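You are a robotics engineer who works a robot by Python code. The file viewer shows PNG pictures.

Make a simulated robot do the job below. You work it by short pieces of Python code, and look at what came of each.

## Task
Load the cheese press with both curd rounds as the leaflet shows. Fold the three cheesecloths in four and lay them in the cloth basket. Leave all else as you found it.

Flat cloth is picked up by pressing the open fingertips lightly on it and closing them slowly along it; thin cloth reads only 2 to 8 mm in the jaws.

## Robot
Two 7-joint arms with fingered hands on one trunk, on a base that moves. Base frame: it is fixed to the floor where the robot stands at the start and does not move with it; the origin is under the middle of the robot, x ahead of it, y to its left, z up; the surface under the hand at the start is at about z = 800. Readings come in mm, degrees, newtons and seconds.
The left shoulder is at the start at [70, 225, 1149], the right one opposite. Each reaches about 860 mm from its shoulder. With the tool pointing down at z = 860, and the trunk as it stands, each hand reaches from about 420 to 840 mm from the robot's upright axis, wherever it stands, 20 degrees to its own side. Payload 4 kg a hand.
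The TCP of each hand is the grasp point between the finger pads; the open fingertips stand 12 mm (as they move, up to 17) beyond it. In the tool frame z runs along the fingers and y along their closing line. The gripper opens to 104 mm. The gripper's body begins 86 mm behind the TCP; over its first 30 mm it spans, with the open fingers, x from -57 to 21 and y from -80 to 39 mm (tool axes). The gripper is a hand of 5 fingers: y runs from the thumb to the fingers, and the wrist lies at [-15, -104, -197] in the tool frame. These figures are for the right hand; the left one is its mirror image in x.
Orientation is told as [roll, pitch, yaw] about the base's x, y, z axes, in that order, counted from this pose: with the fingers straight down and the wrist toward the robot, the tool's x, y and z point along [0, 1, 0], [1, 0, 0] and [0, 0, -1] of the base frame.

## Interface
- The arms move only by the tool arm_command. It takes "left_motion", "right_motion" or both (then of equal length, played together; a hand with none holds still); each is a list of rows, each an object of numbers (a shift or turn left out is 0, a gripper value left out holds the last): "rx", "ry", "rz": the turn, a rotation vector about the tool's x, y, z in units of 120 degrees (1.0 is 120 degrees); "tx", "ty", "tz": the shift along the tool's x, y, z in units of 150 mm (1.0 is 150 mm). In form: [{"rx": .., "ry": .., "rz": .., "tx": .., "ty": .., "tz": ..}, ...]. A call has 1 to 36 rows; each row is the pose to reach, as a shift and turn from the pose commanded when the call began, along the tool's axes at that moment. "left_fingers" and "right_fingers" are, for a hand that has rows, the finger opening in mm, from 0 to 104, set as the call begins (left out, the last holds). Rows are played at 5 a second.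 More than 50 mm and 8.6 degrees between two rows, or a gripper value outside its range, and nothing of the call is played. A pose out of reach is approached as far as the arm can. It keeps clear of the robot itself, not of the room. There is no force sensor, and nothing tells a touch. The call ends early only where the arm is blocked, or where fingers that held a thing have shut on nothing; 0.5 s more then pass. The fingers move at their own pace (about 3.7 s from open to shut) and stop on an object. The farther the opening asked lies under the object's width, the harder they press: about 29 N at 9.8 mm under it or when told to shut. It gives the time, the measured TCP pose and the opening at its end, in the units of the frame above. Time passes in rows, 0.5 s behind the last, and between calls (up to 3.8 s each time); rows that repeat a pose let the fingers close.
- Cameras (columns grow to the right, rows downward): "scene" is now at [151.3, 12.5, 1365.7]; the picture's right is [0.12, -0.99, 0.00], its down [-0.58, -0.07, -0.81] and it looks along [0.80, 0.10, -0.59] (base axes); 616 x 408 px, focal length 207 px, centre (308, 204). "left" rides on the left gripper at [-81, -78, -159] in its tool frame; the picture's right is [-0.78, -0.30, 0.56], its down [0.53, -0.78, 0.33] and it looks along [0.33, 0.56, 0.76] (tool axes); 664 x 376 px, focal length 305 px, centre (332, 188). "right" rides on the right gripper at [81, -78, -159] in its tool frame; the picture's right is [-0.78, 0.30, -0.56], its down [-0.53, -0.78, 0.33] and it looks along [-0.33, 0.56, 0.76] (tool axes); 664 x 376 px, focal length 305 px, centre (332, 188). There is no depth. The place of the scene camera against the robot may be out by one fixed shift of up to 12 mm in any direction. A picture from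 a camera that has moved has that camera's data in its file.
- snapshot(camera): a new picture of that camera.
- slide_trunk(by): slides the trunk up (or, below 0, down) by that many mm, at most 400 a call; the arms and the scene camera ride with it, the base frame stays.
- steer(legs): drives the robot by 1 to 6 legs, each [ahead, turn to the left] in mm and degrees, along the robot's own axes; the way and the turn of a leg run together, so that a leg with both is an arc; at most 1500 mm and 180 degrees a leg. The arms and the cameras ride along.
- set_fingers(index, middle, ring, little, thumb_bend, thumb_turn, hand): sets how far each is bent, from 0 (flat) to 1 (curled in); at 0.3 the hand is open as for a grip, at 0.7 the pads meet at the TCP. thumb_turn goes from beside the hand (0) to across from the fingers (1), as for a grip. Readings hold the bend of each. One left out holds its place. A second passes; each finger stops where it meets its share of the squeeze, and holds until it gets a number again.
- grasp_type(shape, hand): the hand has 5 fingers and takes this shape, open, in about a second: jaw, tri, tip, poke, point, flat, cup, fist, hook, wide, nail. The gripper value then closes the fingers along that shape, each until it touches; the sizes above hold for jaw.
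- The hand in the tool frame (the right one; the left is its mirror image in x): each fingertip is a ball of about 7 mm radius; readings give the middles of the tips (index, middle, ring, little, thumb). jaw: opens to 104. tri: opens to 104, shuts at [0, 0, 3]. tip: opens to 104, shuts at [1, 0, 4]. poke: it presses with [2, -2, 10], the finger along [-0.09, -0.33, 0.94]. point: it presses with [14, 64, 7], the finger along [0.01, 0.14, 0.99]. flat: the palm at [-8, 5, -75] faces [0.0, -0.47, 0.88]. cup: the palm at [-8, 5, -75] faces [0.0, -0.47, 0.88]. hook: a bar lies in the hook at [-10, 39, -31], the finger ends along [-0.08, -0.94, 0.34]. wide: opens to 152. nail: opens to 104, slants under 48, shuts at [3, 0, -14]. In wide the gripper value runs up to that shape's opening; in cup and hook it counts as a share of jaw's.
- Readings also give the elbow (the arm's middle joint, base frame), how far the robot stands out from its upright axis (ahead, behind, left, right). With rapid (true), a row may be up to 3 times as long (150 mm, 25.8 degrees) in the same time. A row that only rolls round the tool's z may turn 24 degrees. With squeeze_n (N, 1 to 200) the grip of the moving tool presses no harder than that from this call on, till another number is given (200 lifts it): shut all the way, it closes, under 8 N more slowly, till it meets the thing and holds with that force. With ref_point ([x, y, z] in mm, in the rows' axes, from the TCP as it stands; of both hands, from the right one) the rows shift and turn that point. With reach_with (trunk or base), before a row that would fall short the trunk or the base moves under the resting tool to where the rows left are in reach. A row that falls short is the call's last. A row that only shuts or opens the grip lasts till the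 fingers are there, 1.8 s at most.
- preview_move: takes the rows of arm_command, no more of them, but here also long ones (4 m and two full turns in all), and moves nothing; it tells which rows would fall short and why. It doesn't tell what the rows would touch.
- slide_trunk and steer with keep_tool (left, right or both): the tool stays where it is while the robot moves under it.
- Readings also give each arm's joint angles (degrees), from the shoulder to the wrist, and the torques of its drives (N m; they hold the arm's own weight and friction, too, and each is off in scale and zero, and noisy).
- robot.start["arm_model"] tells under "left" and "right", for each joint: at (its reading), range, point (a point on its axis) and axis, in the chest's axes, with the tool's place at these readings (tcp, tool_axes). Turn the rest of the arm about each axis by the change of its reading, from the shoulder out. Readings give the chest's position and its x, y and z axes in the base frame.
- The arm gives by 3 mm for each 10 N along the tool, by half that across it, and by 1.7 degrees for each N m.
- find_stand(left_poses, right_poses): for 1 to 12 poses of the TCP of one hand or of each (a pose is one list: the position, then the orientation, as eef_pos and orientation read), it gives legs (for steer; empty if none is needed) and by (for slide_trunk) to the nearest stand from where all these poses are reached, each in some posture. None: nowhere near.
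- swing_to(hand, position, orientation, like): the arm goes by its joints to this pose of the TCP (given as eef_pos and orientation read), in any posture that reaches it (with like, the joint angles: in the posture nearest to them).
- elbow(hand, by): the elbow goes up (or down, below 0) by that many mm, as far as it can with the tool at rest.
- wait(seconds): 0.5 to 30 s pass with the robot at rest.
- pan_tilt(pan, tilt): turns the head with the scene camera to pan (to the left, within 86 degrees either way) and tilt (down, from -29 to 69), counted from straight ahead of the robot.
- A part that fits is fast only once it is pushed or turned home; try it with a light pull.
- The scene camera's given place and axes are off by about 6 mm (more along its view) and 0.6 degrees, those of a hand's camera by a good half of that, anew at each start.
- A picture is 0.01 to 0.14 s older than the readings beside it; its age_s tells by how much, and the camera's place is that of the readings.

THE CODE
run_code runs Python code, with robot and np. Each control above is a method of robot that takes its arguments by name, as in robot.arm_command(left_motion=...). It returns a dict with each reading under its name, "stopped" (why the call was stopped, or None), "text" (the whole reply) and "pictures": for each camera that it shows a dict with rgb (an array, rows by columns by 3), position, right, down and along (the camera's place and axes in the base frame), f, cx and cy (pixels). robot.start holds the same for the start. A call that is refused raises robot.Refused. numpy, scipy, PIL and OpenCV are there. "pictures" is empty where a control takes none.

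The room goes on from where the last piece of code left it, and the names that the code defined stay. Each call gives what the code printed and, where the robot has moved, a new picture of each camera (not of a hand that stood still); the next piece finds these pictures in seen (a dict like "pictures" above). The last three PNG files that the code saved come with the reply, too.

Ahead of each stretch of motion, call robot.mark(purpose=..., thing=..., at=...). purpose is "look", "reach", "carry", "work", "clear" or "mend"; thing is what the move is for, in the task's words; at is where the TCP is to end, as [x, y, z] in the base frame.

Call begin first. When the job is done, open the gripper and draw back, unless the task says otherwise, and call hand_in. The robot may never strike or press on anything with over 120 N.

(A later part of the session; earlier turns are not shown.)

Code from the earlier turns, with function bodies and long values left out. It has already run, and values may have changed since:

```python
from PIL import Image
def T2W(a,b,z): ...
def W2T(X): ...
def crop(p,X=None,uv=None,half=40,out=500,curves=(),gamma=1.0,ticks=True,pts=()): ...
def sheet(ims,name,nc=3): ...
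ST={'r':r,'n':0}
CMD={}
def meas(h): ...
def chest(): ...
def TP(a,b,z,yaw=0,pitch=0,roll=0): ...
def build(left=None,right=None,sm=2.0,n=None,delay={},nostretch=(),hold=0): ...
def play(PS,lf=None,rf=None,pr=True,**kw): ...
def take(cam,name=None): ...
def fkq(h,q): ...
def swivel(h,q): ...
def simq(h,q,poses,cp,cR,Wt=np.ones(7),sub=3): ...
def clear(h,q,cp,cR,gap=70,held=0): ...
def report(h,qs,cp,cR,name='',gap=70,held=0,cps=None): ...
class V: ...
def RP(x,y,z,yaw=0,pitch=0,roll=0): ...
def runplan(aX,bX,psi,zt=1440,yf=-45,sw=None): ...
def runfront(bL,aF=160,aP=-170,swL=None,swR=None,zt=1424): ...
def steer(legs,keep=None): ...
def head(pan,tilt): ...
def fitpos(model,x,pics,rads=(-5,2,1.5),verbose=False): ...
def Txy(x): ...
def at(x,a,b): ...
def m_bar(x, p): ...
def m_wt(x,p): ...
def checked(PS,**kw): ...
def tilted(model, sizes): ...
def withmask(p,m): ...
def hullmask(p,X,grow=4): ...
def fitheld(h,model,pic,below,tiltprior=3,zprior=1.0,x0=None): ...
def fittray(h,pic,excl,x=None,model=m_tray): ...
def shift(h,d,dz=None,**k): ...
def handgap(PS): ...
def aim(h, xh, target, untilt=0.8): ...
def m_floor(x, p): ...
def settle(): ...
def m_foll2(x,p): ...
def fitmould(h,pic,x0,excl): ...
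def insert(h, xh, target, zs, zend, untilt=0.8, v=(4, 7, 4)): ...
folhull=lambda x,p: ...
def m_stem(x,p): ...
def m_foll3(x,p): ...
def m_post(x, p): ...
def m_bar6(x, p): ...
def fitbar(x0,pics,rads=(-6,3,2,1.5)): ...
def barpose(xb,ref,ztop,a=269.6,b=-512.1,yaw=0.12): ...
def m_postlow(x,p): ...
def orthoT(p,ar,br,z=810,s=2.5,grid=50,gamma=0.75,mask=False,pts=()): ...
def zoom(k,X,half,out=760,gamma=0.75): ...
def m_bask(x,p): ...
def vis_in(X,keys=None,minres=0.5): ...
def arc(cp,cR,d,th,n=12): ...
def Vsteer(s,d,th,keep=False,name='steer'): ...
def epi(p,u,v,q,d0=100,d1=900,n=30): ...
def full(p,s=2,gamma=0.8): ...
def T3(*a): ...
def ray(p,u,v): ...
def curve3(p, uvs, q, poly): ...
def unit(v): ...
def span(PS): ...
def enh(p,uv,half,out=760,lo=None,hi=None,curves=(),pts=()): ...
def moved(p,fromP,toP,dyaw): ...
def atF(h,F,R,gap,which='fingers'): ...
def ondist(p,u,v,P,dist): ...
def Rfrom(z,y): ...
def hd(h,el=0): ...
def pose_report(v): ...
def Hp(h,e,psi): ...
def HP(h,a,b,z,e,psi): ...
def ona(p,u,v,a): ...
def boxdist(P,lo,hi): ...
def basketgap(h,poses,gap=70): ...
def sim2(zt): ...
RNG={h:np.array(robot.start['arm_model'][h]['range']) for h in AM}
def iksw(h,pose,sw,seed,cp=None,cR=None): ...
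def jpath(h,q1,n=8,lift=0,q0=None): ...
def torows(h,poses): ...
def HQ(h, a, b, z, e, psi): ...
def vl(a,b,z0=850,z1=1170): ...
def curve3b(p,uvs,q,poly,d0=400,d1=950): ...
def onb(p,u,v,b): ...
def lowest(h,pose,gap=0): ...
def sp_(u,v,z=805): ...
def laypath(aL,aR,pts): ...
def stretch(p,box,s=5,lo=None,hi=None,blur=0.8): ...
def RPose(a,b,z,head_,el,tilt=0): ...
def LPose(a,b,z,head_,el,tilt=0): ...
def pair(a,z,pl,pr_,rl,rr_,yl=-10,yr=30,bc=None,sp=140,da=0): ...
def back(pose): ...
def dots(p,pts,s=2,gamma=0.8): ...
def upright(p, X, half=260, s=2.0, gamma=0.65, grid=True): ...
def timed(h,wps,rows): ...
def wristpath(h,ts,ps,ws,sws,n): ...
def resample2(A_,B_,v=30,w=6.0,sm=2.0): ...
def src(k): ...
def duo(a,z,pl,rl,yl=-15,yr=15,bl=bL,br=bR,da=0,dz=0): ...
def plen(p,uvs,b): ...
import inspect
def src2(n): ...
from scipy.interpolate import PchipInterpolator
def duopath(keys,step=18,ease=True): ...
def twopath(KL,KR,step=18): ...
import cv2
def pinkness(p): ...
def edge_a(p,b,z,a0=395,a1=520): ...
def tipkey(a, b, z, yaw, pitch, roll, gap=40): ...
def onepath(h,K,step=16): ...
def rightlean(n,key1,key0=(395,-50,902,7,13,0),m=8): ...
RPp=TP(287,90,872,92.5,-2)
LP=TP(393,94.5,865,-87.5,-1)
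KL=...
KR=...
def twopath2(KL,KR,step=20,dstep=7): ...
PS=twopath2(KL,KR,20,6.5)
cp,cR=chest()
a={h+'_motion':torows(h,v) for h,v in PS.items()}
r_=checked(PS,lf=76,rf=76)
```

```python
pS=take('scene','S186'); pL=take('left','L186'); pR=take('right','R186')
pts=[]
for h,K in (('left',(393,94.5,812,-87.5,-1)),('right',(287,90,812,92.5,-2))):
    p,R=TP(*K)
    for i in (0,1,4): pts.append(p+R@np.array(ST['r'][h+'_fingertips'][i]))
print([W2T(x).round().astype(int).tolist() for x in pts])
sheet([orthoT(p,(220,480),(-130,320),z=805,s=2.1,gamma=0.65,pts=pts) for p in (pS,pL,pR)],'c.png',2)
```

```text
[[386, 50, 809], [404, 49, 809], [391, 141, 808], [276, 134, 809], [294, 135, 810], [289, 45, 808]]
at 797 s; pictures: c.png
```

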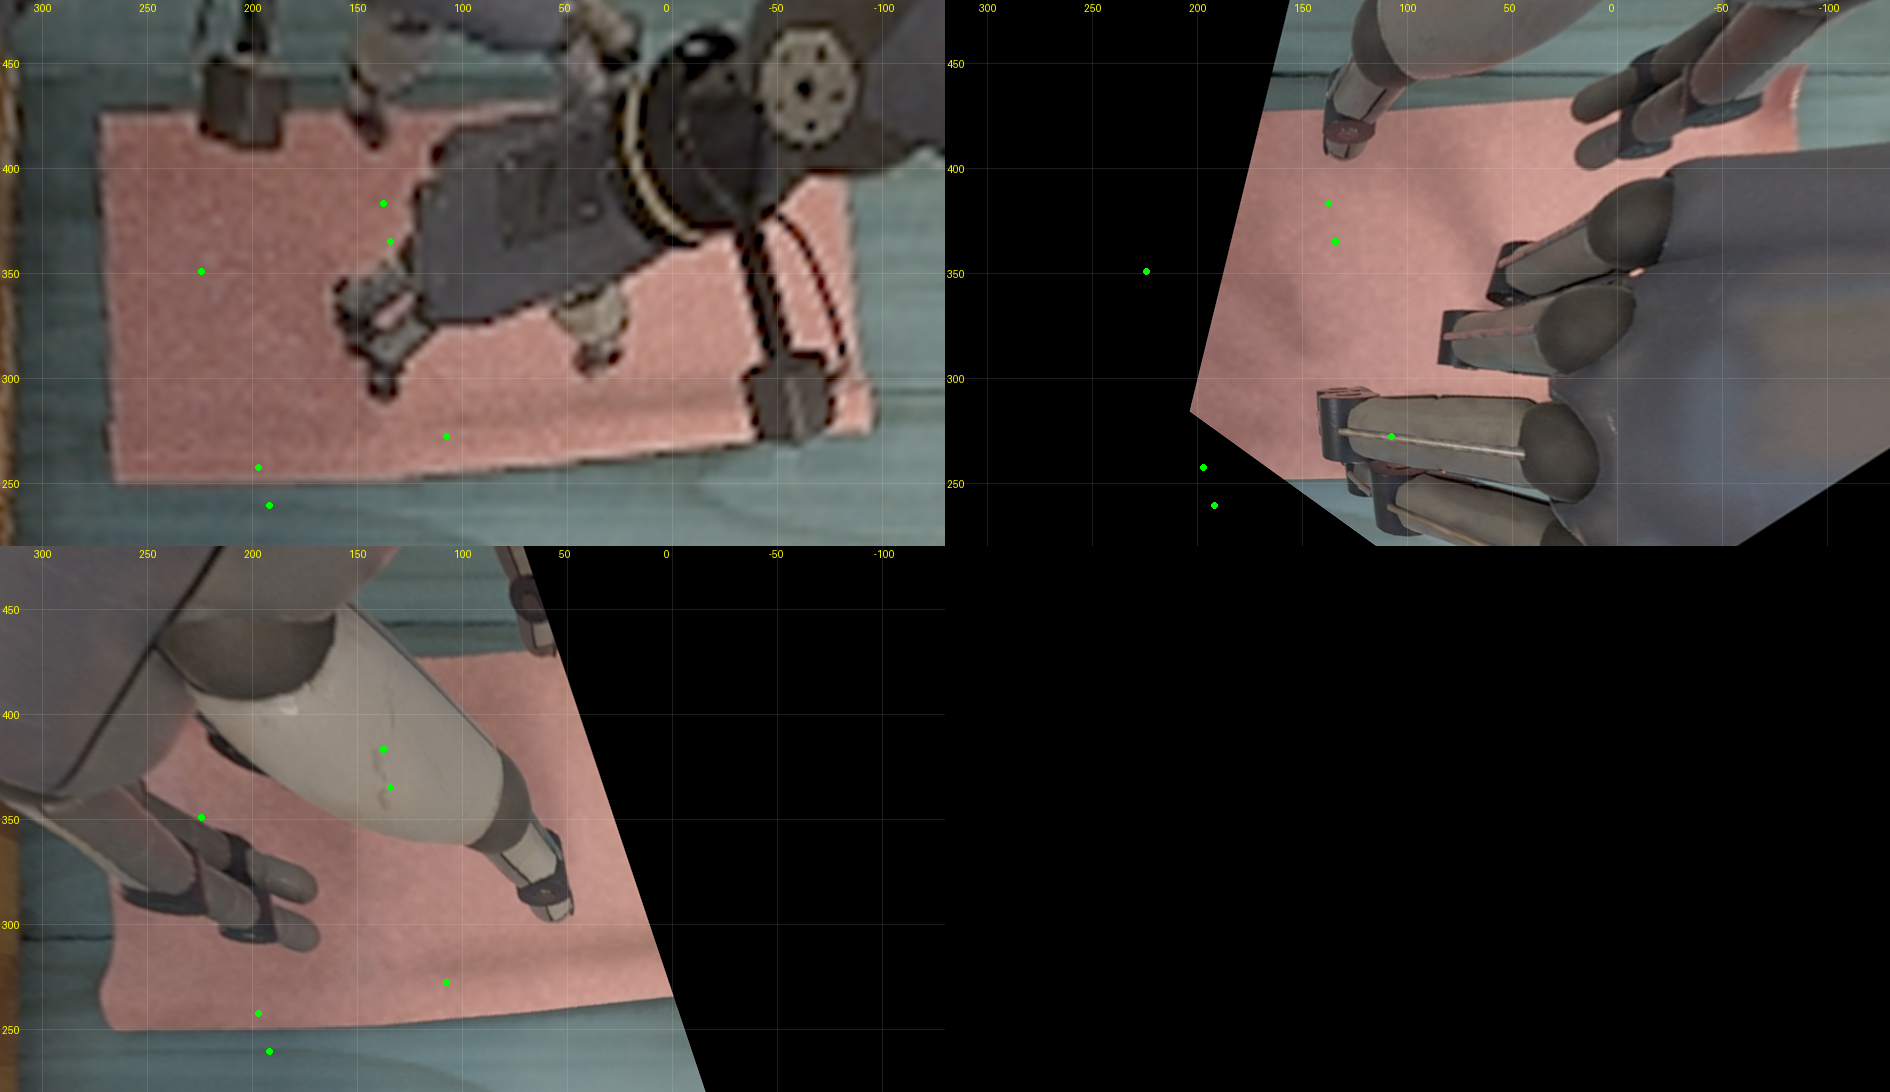

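```python
PS=build(left=[TP(390.5,94.5,826,-87.5,-1)+(16,7),TP(390.5,94.5,811.3,-87.5,-1)+(7,7)],right=[TP(285,90,826,92.5,-2)+(16,7),TP(285,90,811.8,92.5,-2)+(7,7)],sm=0.8)
print(len(PS['left']),handgap(PS))
r_=checked(PS)
robot.mark(purpose='work',thing='pink cheesecloth: pinch up a ridge along its middle line',at=list(map(float,T2W(390.5,94.5,811.3))))
PS={h:[CMD[h]]*15 for h in ('left','right')}
r_=play(PS,lf=0,rf=0,squeeze_n=15)
print(r_['left_fingertips'],r_['right_fingertips'])
```

```text
5 22.585393011368296
left(5)      arm leaf 326 post 515 | hand leaf 196 post 396 wall 504 | marg 28 J2 | L 592-612 | sw 58..61 end 58 [ 45   5 -70  42  89 -48 -73]
right(5)     arm leaf 179 post 178 | hand leaf 178 post 278 wall 603 | marg 45 J3 | L 507-529 | sw 89..91 end 89 [  51   27 -100   76  100  -30  -63]
t 798.6 chest [-162.7, 85.8, 1372.5] hd 12.90
left T [390.2  94.  812.3] oriT [ -0.   -0.9 -87.4] err [-0.3 -0.5  1. ] gap 74.5 q [ 45   5 -69  42  88 -48 -73] elbT [ 169  358 1143]
right T [284.9  89.9 813.8] oriT [ 0.  -1.9 92.3] err [-0.1 -0.1  2. ] gap 71.8 q [ 51  27 -99  76  99 -30 -62] elbT [ 166 -237 1179]
t 804.8 chest [-162.5, 86.0, 1372.4] hd 12.91
left T [391.1  93.2 813.7] oriT [  0.1  -1.1 -87.3] err [ 0.6 -1.3  2.4] gap 0.0 q [ 45   5 -69  42  88 -48 -73] elbT [ 169  358 1144]
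right T [284.2  90.6 813.2] oriT [ 0.  -2.3 92.4] err [-0.8  0.6  1.4] gap 7.0 q [ 51  27 -98  76 100 -30 -63] elbT [ 164 -238 1178]
[[-11.2, -0.2, 2.6], [6.6, 0.2, 4.2], [25.1, -4.0, -65.4], [37.4, -6.1, -69.6], [0.5, -16.1, 2.6]] [[8.0, 10.3, 4.3], [-9.4, 8.0, 2.8], [-24.8, -5.4, -64.2], [-37.6, -4.9, -71.2], [2.9, -4.9, 1.0]]
at 805 s; pictures: scene, right, left
```

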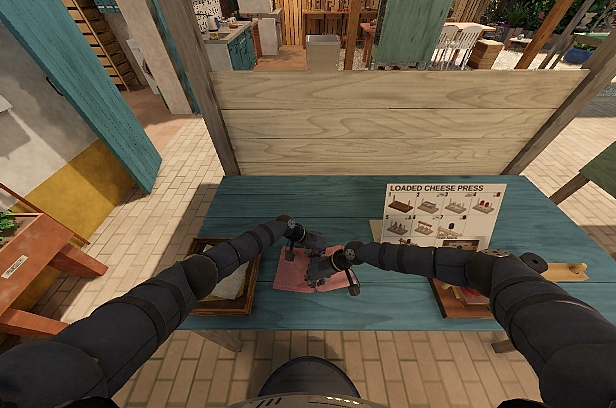

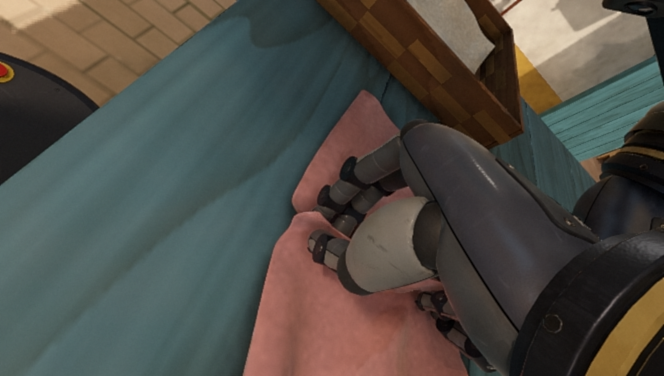

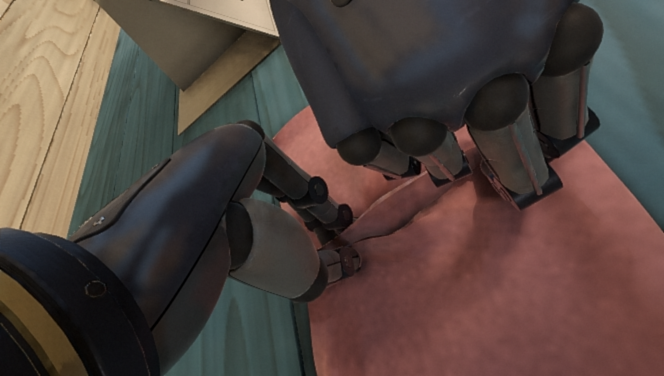

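```python
pS=take('scene','S187'); pL=take('left','L187'); pR=take('right','R187')
sheet([orthoT(p,(220,480),(-130,320),z=805,s=2.1,gamma=0.65) for p in (pS,pL,pR)],'c.png',2)
sheet([full(pL,1.5,0.55),full(pR,1.5,0.55)],'l.png',2)
```

```text
at 805 s; pictures: c.png, l.png
```

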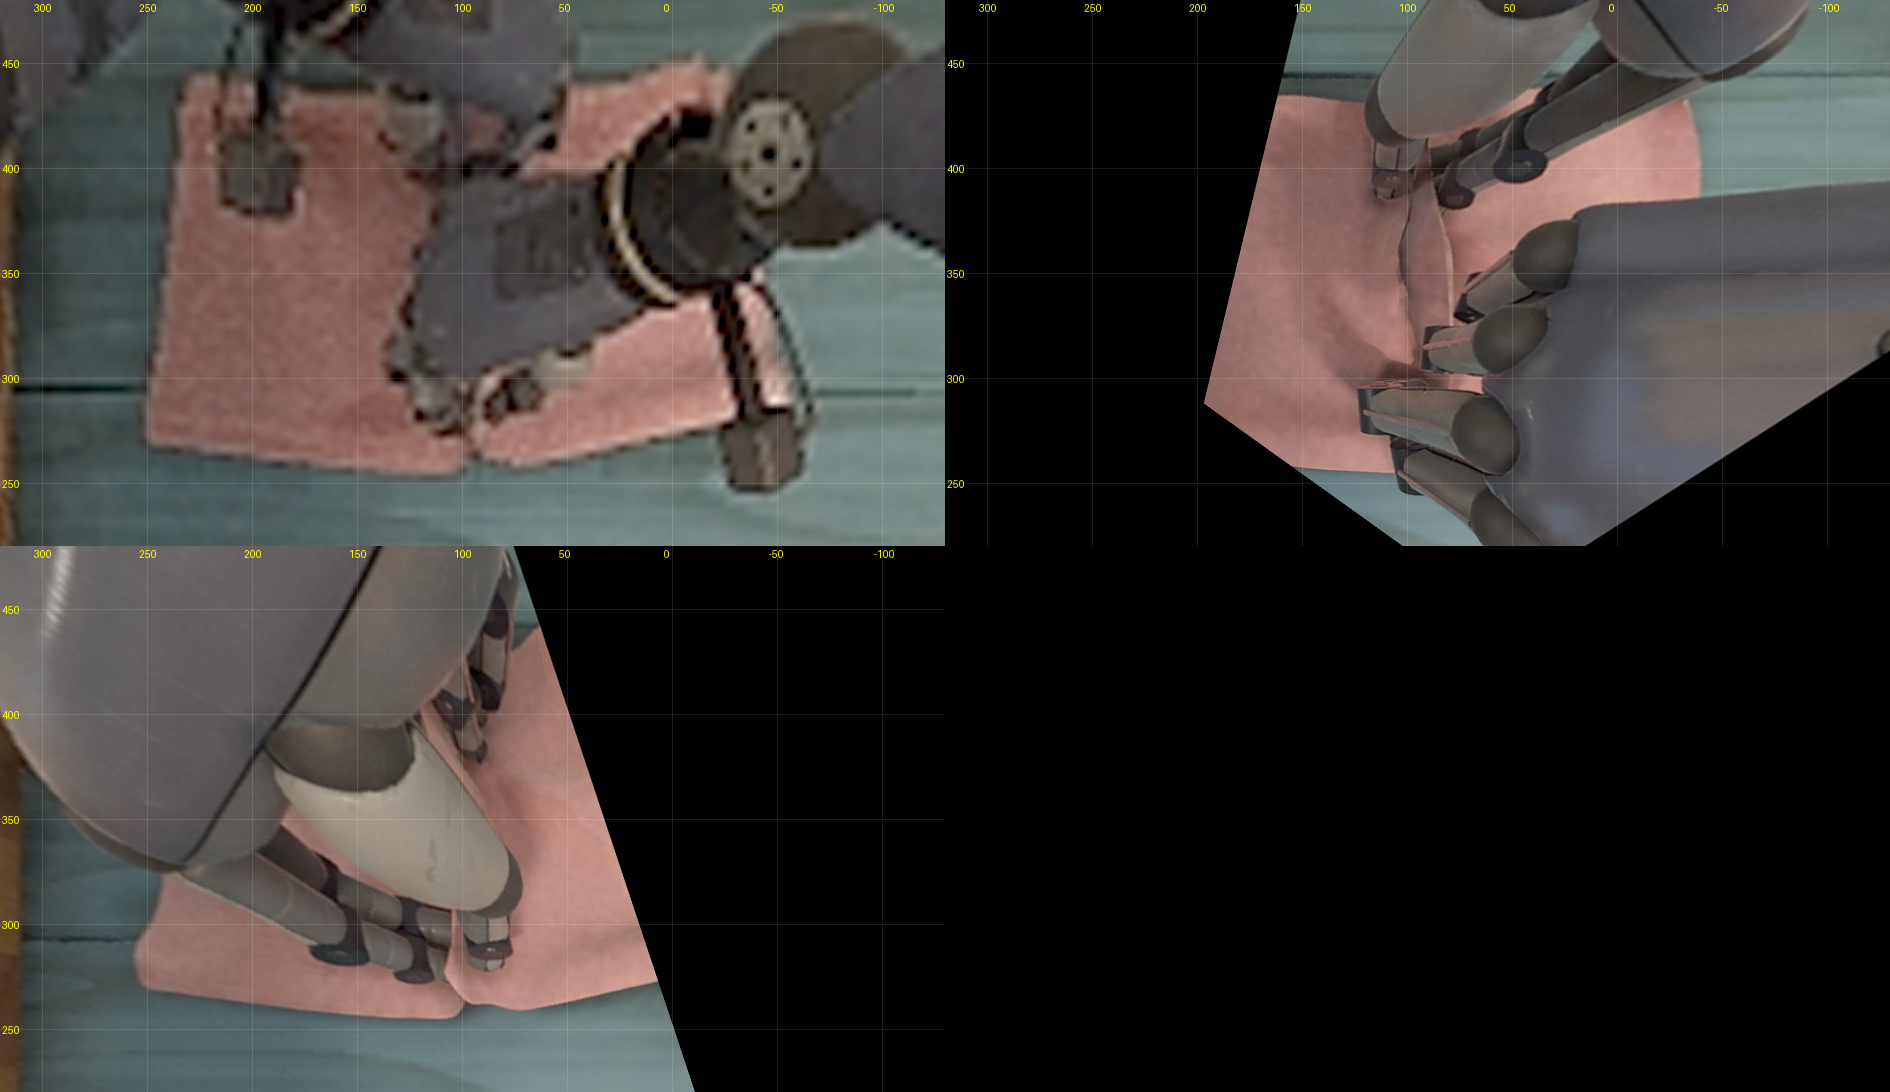

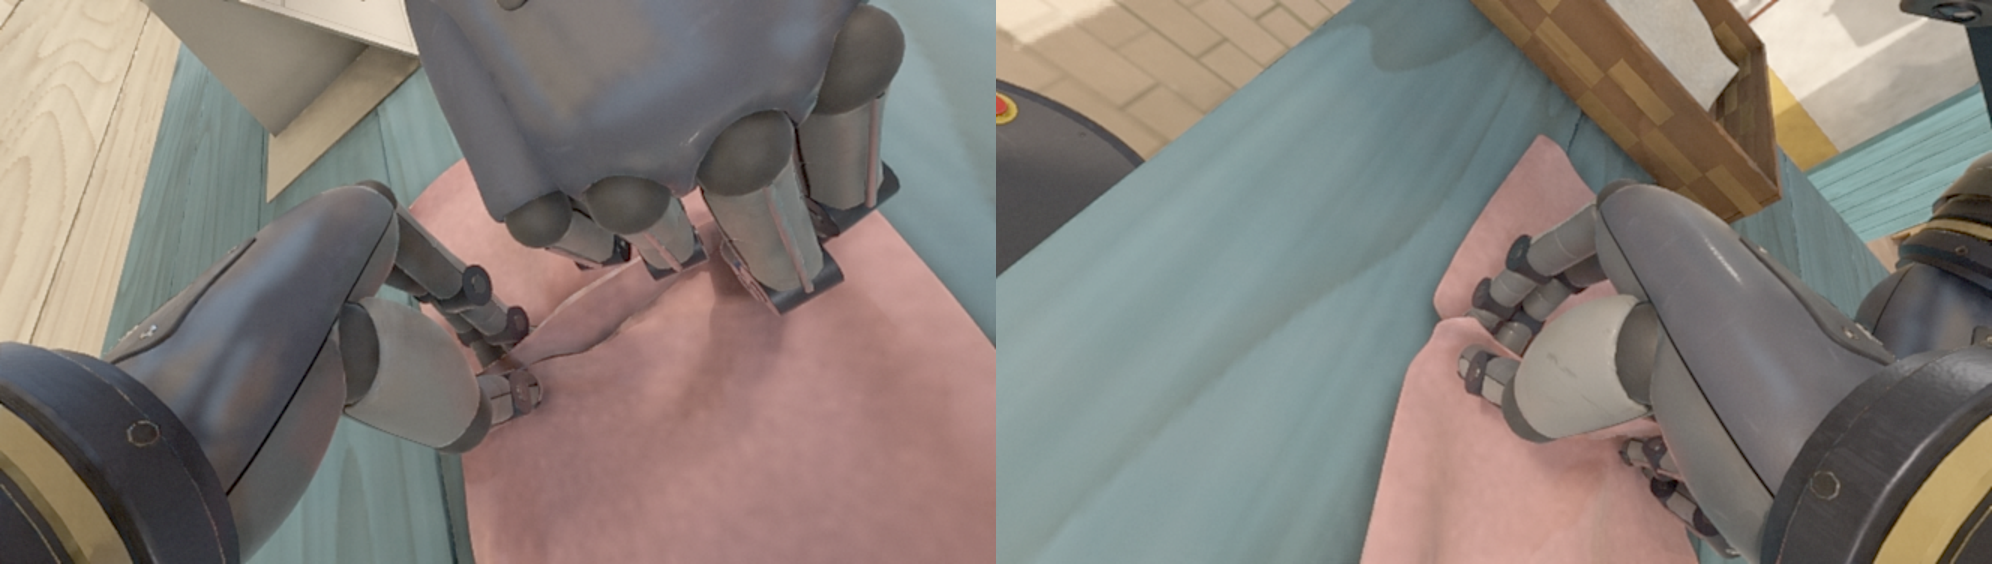

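```python
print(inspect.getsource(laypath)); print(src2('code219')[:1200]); 
dn=[(650,1050,0,-10),(652,1000,0,-10),(560,990,1,-10),(478,948,5,-10),(410,881,8,-11),(376,852,10,-12)]
Ld,Rd=laypath(356,250,dn)
for (aL,bL_) in [(345,115),(390,110)]:
  for d,th in [(130,32),(150,36)]:
    for zc in (1373,1300):
        print('--- aL',aL,'steer',d,th,'chest',zc)
        for h,w,up in(('left',Ld,[TP(392,96,850,-88,-1),TP(aL,bL_,1055,-90,-1)]),('right',Rd,[TP(286,92,850,92,-3),TP(aL-106,bL_-4,1055,90,-10)])):
            v=V(h); v.go([x+(22,6) for x in up],h+' up')
            if zc!=1373: v.trunk(zc,keep=True)
            v.steer(d,th); v.go([w[0]+(22,5)],h+' over'); v.go([x+(19,5) for x in w[1:]],h+' lay')
```

```text
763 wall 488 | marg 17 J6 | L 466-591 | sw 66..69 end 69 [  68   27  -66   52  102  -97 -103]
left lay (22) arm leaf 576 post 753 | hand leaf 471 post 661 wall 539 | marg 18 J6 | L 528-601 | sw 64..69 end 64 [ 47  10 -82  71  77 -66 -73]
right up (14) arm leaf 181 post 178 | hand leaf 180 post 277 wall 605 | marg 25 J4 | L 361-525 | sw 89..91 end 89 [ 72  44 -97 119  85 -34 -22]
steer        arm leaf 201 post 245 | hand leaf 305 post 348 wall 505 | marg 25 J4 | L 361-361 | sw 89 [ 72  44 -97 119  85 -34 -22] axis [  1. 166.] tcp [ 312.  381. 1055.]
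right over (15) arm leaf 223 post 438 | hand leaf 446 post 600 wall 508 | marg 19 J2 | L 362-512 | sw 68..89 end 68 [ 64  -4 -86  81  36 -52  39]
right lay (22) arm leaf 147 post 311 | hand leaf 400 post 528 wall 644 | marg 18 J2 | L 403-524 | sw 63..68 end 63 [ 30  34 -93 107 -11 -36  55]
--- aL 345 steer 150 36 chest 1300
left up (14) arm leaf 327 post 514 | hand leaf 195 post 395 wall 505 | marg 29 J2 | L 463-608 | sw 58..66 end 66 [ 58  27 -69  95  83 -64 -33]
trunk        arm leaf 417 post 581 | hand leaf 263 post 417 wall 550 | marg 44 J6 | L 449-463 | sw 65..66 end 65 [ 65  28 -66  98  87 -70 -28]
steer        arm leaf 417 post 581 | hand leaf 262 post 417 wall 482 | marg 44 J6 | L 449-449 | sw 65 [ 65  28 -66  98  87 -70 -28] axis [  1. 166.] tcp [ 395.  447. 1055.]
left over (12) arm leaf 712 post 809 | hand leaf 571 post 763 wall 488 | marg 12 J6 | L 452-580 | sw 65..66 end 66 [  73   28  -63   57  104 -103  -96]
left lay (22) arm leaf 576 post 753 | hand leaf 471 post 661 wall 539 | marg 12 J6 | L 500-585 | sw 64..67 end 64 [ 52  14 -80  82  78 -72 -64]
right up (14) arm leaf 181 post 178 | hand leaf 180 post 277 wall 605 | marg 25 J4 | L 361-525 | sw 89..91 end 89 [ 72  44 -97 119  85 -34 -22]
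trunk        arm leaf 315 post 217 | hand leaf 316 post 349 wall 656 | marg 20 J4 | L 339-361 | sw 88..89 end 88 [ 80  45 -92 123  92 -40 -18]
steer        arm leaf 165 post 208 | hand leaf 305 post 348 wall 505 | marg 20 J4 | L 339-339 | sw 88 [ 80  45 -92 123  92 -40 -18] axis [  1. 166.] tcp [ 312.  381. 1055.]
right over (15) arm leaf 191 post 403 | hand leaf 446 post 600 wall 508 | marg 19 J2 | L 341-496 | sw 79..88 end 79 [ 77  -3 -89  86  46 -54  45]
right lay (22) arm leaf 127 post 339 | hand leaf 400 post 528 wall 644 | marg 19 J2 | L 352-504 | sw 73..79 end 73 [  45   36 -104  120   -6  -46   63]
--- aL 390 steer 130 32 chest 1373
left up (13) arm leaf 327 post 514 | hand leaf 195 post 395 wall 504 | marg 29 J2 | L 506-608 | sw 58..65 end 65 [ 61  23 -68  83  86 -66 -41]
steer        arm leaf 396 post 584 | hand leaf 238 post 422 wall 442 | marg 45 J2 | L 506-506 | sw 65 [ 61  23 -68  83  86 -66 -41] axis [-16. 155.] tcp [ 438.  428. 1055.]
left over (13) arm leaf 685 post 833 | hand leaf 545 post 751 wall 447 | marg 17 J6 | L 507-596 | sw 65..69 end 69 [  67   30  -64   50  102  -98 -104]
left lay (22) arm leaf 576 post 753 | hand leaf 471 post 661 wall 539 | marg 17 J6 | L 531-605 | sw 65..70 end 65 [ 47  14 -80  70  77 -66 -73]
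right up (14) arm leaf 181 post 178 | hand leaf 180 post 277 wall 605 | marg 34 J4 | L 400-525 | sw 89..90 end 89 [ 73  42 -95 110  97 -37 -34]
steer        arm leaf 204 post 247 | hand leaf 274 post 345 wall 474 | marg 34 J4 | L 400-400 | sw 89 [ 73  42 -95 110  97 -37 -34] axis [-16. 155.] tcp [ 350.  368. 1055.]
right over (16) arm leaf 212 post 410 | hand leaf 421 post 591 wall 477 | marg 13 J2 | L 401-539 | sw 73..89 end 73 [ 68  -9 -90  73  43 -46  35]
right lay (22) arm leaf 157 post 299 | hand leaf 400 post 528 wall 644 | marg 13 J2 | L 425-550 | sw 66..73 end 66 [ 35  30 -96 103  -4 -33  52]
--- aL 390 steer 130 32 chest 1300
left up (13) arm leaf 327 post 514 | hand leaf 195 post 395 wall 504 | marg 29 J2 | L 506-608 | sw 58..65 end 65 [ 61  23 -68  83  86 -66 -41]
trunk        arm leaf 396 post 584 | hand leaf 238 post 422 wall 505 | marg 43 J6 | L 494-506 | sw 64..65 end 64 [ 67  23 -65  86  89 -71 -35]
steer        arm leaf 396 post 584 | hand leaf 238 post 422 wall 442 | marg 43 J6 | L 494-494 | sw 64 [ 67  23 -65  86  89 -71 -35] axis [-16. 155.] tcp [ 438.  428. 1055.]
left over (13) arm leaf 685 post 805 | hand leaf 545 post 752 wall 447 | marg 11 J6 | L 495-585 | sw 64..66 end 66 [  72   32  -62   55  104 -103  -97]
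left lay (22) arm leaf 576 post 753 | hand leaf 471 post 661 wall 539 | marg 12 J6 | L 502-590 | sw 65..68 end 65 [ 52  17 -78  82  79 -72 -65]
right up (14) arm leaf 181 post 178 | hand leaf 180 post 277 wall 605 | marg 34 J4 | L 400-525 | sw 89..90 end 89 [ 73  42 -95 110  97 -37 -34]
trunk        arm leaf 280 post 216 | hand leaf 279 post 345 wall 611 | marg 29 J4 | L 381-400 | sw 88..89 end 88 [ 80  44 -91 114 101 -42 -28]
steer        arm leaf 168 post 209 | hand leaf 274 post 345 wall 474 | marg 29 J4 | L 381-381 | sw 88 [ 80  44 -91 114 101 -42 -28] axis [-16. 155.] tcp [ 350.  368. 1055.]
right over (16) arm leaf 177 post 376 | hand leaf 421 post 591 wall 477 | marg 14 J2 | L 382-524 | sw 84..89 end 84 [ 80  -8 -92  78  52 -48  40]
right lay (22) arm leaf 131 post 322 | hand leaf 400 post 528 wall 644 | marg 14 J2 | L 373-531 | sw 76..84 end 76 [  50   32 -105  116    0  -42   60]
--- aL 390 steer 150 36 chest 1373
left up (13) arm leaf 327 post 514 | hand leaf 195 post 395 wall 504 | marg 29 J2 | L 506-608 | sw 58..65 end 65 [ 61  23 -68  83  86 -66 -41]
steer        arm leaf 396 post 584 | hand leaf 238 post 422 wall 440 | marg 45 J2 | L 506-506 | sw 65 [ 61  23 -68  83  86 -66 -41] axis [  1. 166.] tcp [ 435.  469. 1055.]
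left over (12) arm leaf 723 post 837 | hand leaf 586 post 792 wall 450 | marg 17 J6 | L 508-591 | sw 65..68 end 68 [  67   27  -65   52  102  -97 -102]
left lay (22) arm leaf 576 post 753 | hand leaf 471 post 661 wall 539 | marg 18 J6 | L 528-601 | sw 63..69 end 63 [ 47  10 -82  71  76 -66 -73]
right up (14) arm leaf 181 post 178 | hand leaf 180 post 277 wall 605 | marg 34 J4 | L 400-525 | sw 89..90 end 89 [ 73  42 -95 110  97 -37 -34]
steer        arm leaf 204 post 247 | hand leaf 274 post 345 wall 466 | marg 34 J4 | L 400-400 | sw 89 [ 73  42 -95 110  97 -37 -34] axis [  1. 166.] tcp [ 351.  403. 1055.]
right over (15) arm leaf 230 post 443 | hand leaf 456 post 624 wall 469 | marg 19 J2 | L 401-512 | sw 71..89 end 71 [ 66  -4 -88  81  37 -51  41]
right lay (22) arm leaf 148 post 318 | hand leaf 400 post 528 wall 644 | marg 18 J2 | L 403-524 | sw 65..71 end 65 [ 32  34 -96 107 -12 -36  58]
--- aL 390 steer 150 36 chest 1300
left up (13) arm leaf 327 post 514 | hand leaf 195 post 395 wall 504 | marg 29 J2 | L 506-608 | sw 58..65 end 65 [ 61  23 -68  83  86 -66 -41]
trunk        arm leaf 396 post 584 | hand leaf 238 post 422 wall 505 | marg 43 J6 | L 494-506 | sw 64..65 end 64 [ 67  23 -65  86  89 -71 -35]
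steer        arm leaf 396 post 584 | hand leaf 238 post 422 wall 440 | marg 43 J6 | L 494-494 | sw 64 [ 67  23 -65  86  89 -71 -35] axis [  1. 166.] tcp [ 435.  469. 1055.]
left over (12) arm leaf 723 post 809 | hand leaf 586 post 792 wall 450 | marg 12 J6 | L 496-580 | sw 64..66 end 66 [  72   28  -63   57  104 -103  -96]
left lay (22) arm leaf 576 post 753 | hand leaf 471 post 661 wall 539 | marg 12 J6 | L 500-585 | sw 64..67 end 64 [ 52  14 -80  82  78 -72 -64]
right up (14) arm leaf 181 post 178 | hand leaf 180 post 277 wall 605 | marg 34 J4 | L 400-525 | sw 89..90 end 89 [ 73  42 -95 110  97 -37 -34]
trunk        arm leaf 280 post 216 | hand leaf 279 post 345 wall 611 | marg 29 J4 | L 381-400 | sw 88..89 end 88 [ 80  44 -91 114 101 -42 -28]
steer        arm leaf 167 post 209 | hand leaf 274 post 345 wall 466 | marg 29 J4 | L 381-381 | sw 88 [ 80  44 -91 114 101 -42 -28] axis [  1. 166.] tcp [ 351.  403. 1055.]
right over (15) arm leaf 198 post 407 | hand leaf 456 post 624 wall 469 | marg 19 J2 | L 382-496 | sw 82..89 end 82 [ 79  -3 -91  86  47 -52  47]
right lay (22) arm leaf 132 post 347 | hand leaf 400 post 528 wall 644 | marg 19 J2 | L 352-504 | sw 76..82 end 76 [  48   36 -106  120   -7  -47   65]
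at 805 s; pictures: none, as the robot has not moved
```

```python
Lw=[TP(391,94.5,850,-87.5,-1)+(12,6),TP(389,96,960,-88,-1)+(22,6),TP(350,112,1055,-90,-1)+(22,6)]
Rw=[TP(285.5,90,850,92.5,-3)+(12,6),TP(283.5,92,960,92,-7)+(22,6),TP(244.5,108,1055,90,-10)+(22,6)]
PS=build(left=Lw,right=Rw,sm=1.5); print(len(PS['left']),span(PS),handgap(PS))
robot.mark(purpose='work',thing='pink cheesecloth: lift by its middle line so the halves close',at=list(map(float,T2W(350,112,1055))))
r_=checked(PS); print(r_['left_fingertips'],r_['right_fingertips'])
```

```text
15 [106. 106. 106. 106. 106. 106. 106. 106. 106. 106. 106. 106. 106. 106.
 106.] 20.501967017014522
left(15)     arm leaf 327 post 515 | hand leaf 196 post 396 wall 505 | marg 28 J2 | L 468-610 | sw 58..65 end 65 [ 59  27 -69  93  83 -64 -34]
right(15)    arm leaf 180 post 178 | hand leaf 179 post 277 wall 604 | marg 26 J4 | L 365-527 | sw 89..90 end 90 [ 73  44 -97 118  87 -34 -24]
t 808.4 chest [-161.2, 86.6, 1372.0] hd 12.91
left T [ 350.3  112.4 1053.8] oriT [  0.2  -1.  -90. ] err [ 0.3  0.4 -1.2] gap 0.0 q [ 61  27 -71  94  84 -62 -34] elbT [ 197  480 1230]
right T [ 244.7  108.4 1055.1] oriT [ -0.1 -10.1  90. ] err [0.2 0.4 0.1] gap 6.8 q [ 73  44 -98 118  87 -34 -24] elbT [ 172 -320 1298]
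[[-11.2, -0.2, 2.6], [7.2, 0.7, 4.8], [25.1, -4.0, -65.4], [37.4, -6.1, -69.6], [0.5, -16.1, 2.6]] [[8.0, 10.3, 4.3], [-9.2, 8.1, 4.5], [-24.8, -5.4, -64.2], [-37.6, -4.9, -71.2], [2.9, -4.9, 1.0]]
at 808 s; pictures: scene, right, left
```

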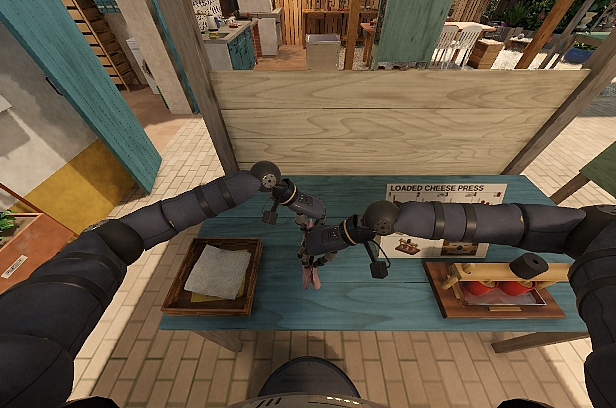

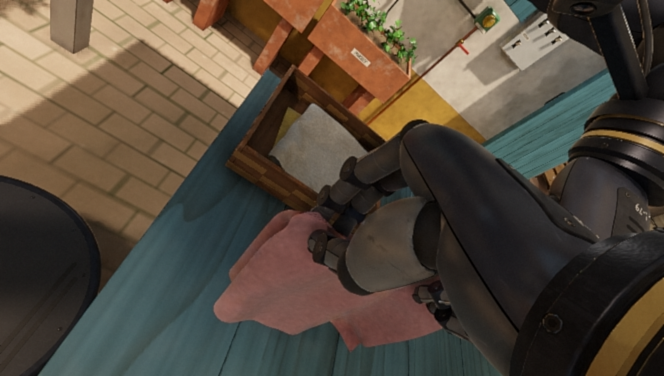

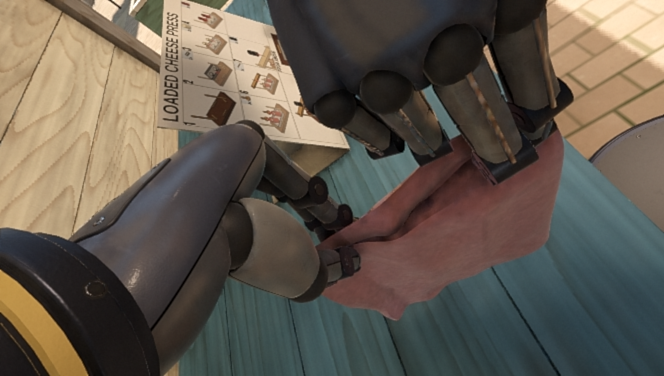

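```python
pS=take('scene','S188'); pL=take('left','L188'); pR=take('right','R188')
sheet([crop(pS,uv=(312,260),half=45,out=900,gamma=0.65),orthoT(pS,(160,470),(290,600),z=828,s=2.9,gamma=0.7)],'s.png',2)
crop(pL,uv=(445,225),half=135,out=1100,gamma=0.5).save('l.png'); crop(pR,uv=(330,270),half=130,out=1100,gamma=0.5).save('r.png')
```

```text
at 813 s; pictures: s.png, l.png, r.png
```

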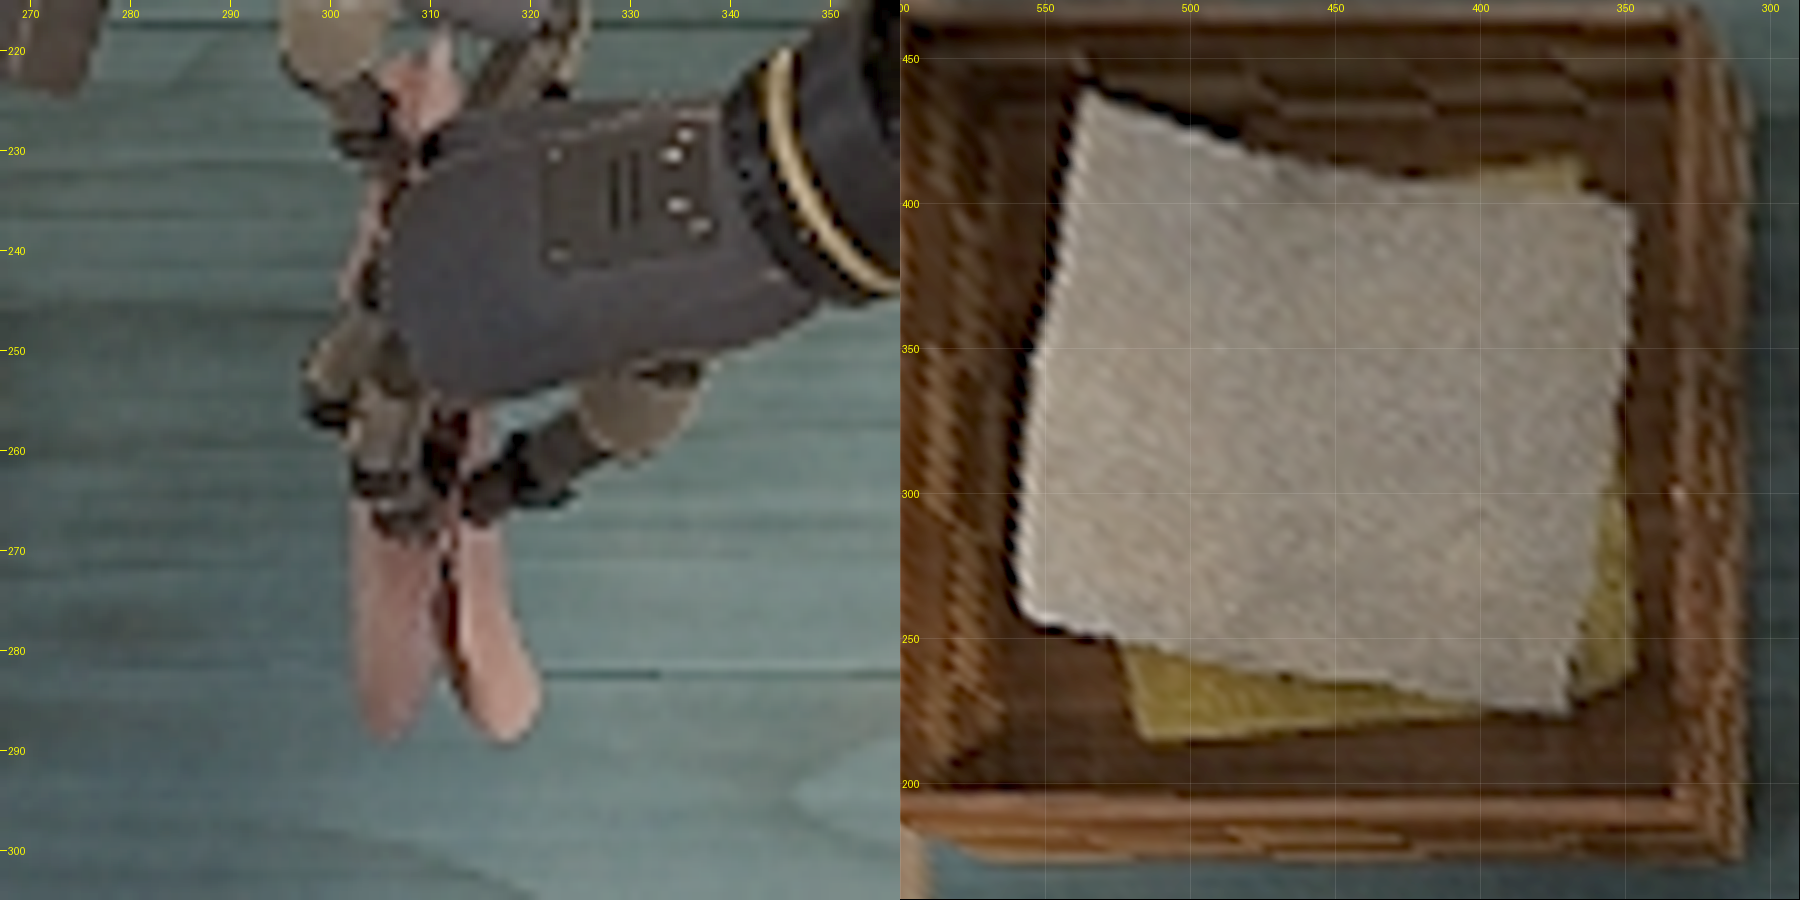

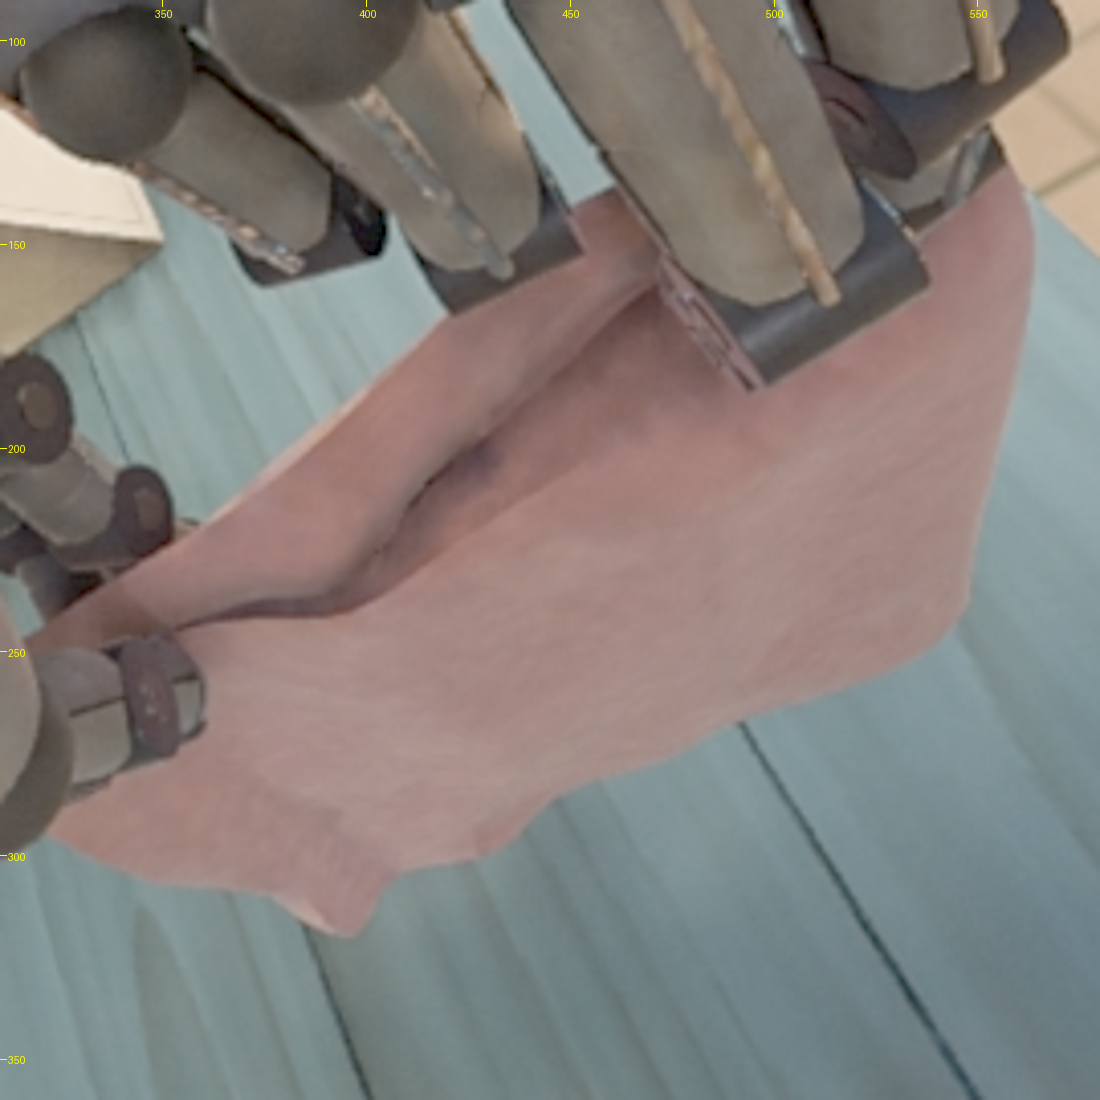

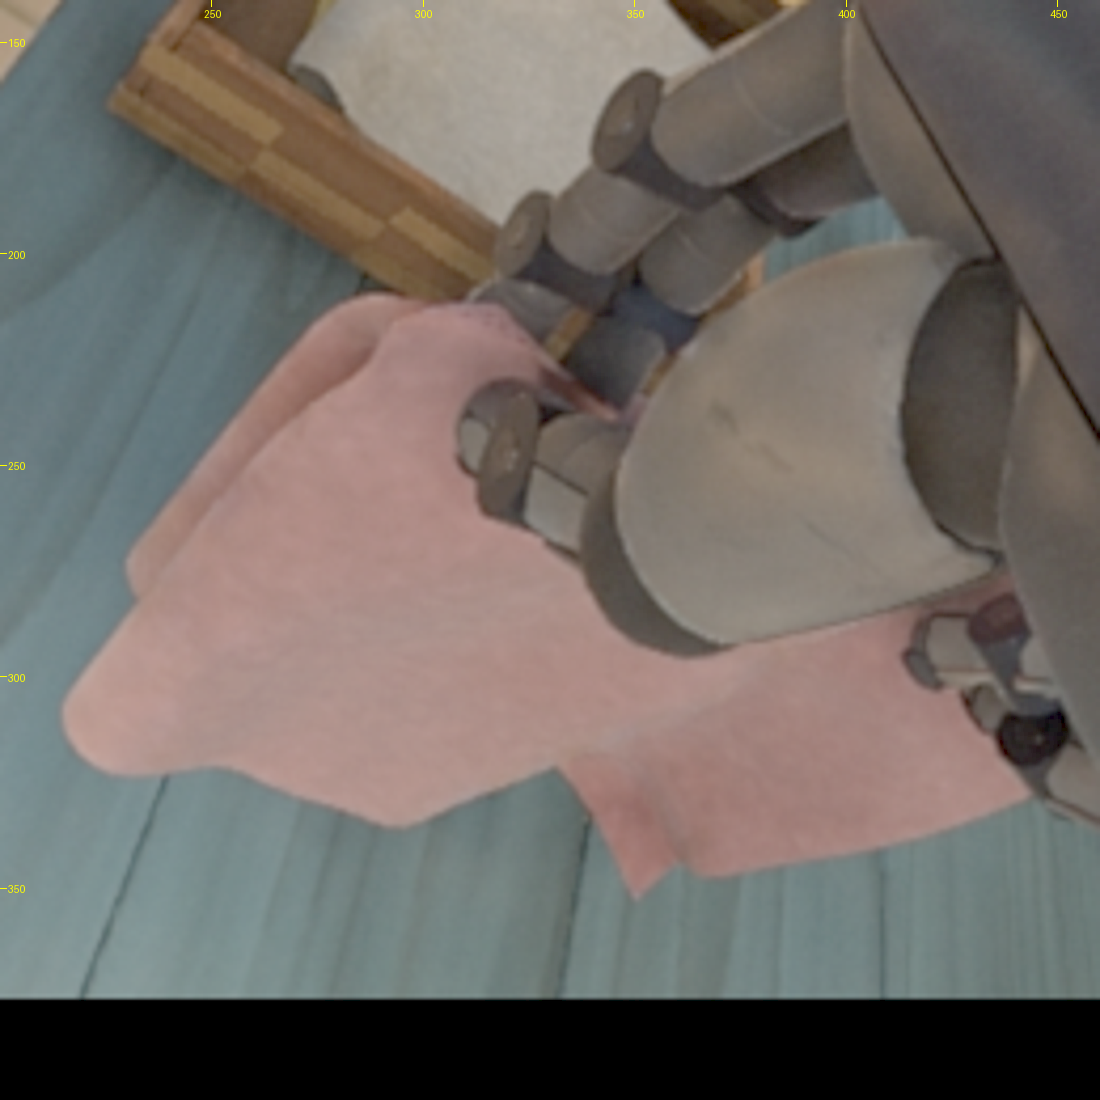

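```python
print('near bottom right half',T3((pS,318,289),(pR,218,315)))
print('near bottom left half',T3((pS,305.5,289),(pL,547,237)),T3((pS,305.5,289),(pR,230,275)))
for nm,p,uvs,bs in (('R',pR,[(216,310),(252,321),(293,335),(332,321),(350,352),(366,347),(410,340),(443,329),(293,215)],(90,100,110)),('L',pL,[(547,237),(492,267),(447,287),(428,300),(406,305),(395,319),(377,310),(345,305),(323,294),(562,140)],(112,122,132))):
    for uv in uvs: print(nm,uv,[onb(p,*uv,b)[[0,2]].round().astype(int).tolist() for b in bs])
print(W2T(pL['position']),W2T(pR['position']))
def orthoB(p,b,ar,zr,s=3,gamma=0.55):
    A=np.arange(ar[0],ar[1],1/s); Z=np.arange(zr[1],zr[0],-1/s); AA,ZZ=np.meshgrid(A,Z)
    o=T2W(0,b,0); ea=T2W(1,b,0)-o; X=o+AA[...,None]*ea+ZZ[...,None]*np.array([0,0,1.])
    d=X-np.array(p['position']); w=d@np.array(p['along']); u=p['cx']+p['f']*(d@np.array(p['right']))/w; v=p['cy']+p['f']*(d@np.array(p['down']))/w
    im=cv2.remap(np.asarray(p['rgb']).astype('uint8'),u.astype('float32'),v.astype('float32'),cv2.INTER_CUBIC); im=(255*(im/255.)**gamma).astype('uint8').copy()
    for a in range(int(np.ceil(ar[0]/50))*50,ar[1],50): cv2.line(im,(int((a-ar[0])*s),0),(int((a-ar[0])*s),12),(255,255,0)); cv2.putText(im,str(a),(int((a-ar[0])*s)-12,26),0,0.45,(255,255,0))
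    for z in range(int(np.ceil(zr[0]/50))*50,zr[1],50): cv2.putText(im,str(z),(0,int((zr[1]-z)*s)+4),0,0.45,(255,255,0))
    return Image.fromarray(im)
sheet([orthoB(pL,120,(170,450),(850,1110)),orthoB(pR,102,(170,450),(850,1110))],'b.png',2)
```

```text
near bottom right half (array([243.39,  90.63, 882.95]), np.float64(2.2))
near bottom left half (array([237.54, 131.29, 891.66]), np.float64(1.3)) (array([239.39, 130.25, 886.24]), np.float64(0.6))
R (216, 310) [[238, 899], [246, 866], [254, 832]]
R (252, 321) [[270, 911], [281, 879], [293, 848]]
R (293, 335) [[310, 922], [325, 891], [341, 861]]
R (332, 321) [[306, 989], [321, 966], [337, 942]]
R (350, 352) [[363, 944], [384, 916], [406, 888]]
R (366, 347) [[358, 971], [380, 946], [401, 921]]
R (410, 340) [[360, 1021], [382, 1002], [403, 982]]
R (443, 329) [[353, 1058], [373, 1043], [394, 1028]]
R (293, 215) [[210, 1080], [215, 1067], [220, 1054]]
L (547, 237) [[226, 790], [231, 840], [237, 890]]
L (492, 267) [[296, 767], [294, 820], [291, 873]]
L (447, 287) [[359, 772], [349, 825], [338, 877]]
L (428, 300) [[397, 746], [383, 801], [368, 857]]
L (406, 305) [[420, 779], [402, 831], [385, 882]]
L (395, 319) [[467, 718], [444, 777], [421, 835]]
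L (377, 310) [[443, 827], [423, 873], [402, 919]]
L (345, 305) [[439, 913], [419, 949], [399, 984]]
L (323, 294) [[422, 976], [405, 1004], [387, 1032]]
L (562, 140) [[212, 1013], [219, 1037], [226, 1061]]
[ 272.38  196.49 1214.02] [ 166.35   -0.23 1197.96]
at 813 s; pictures: b.png
```

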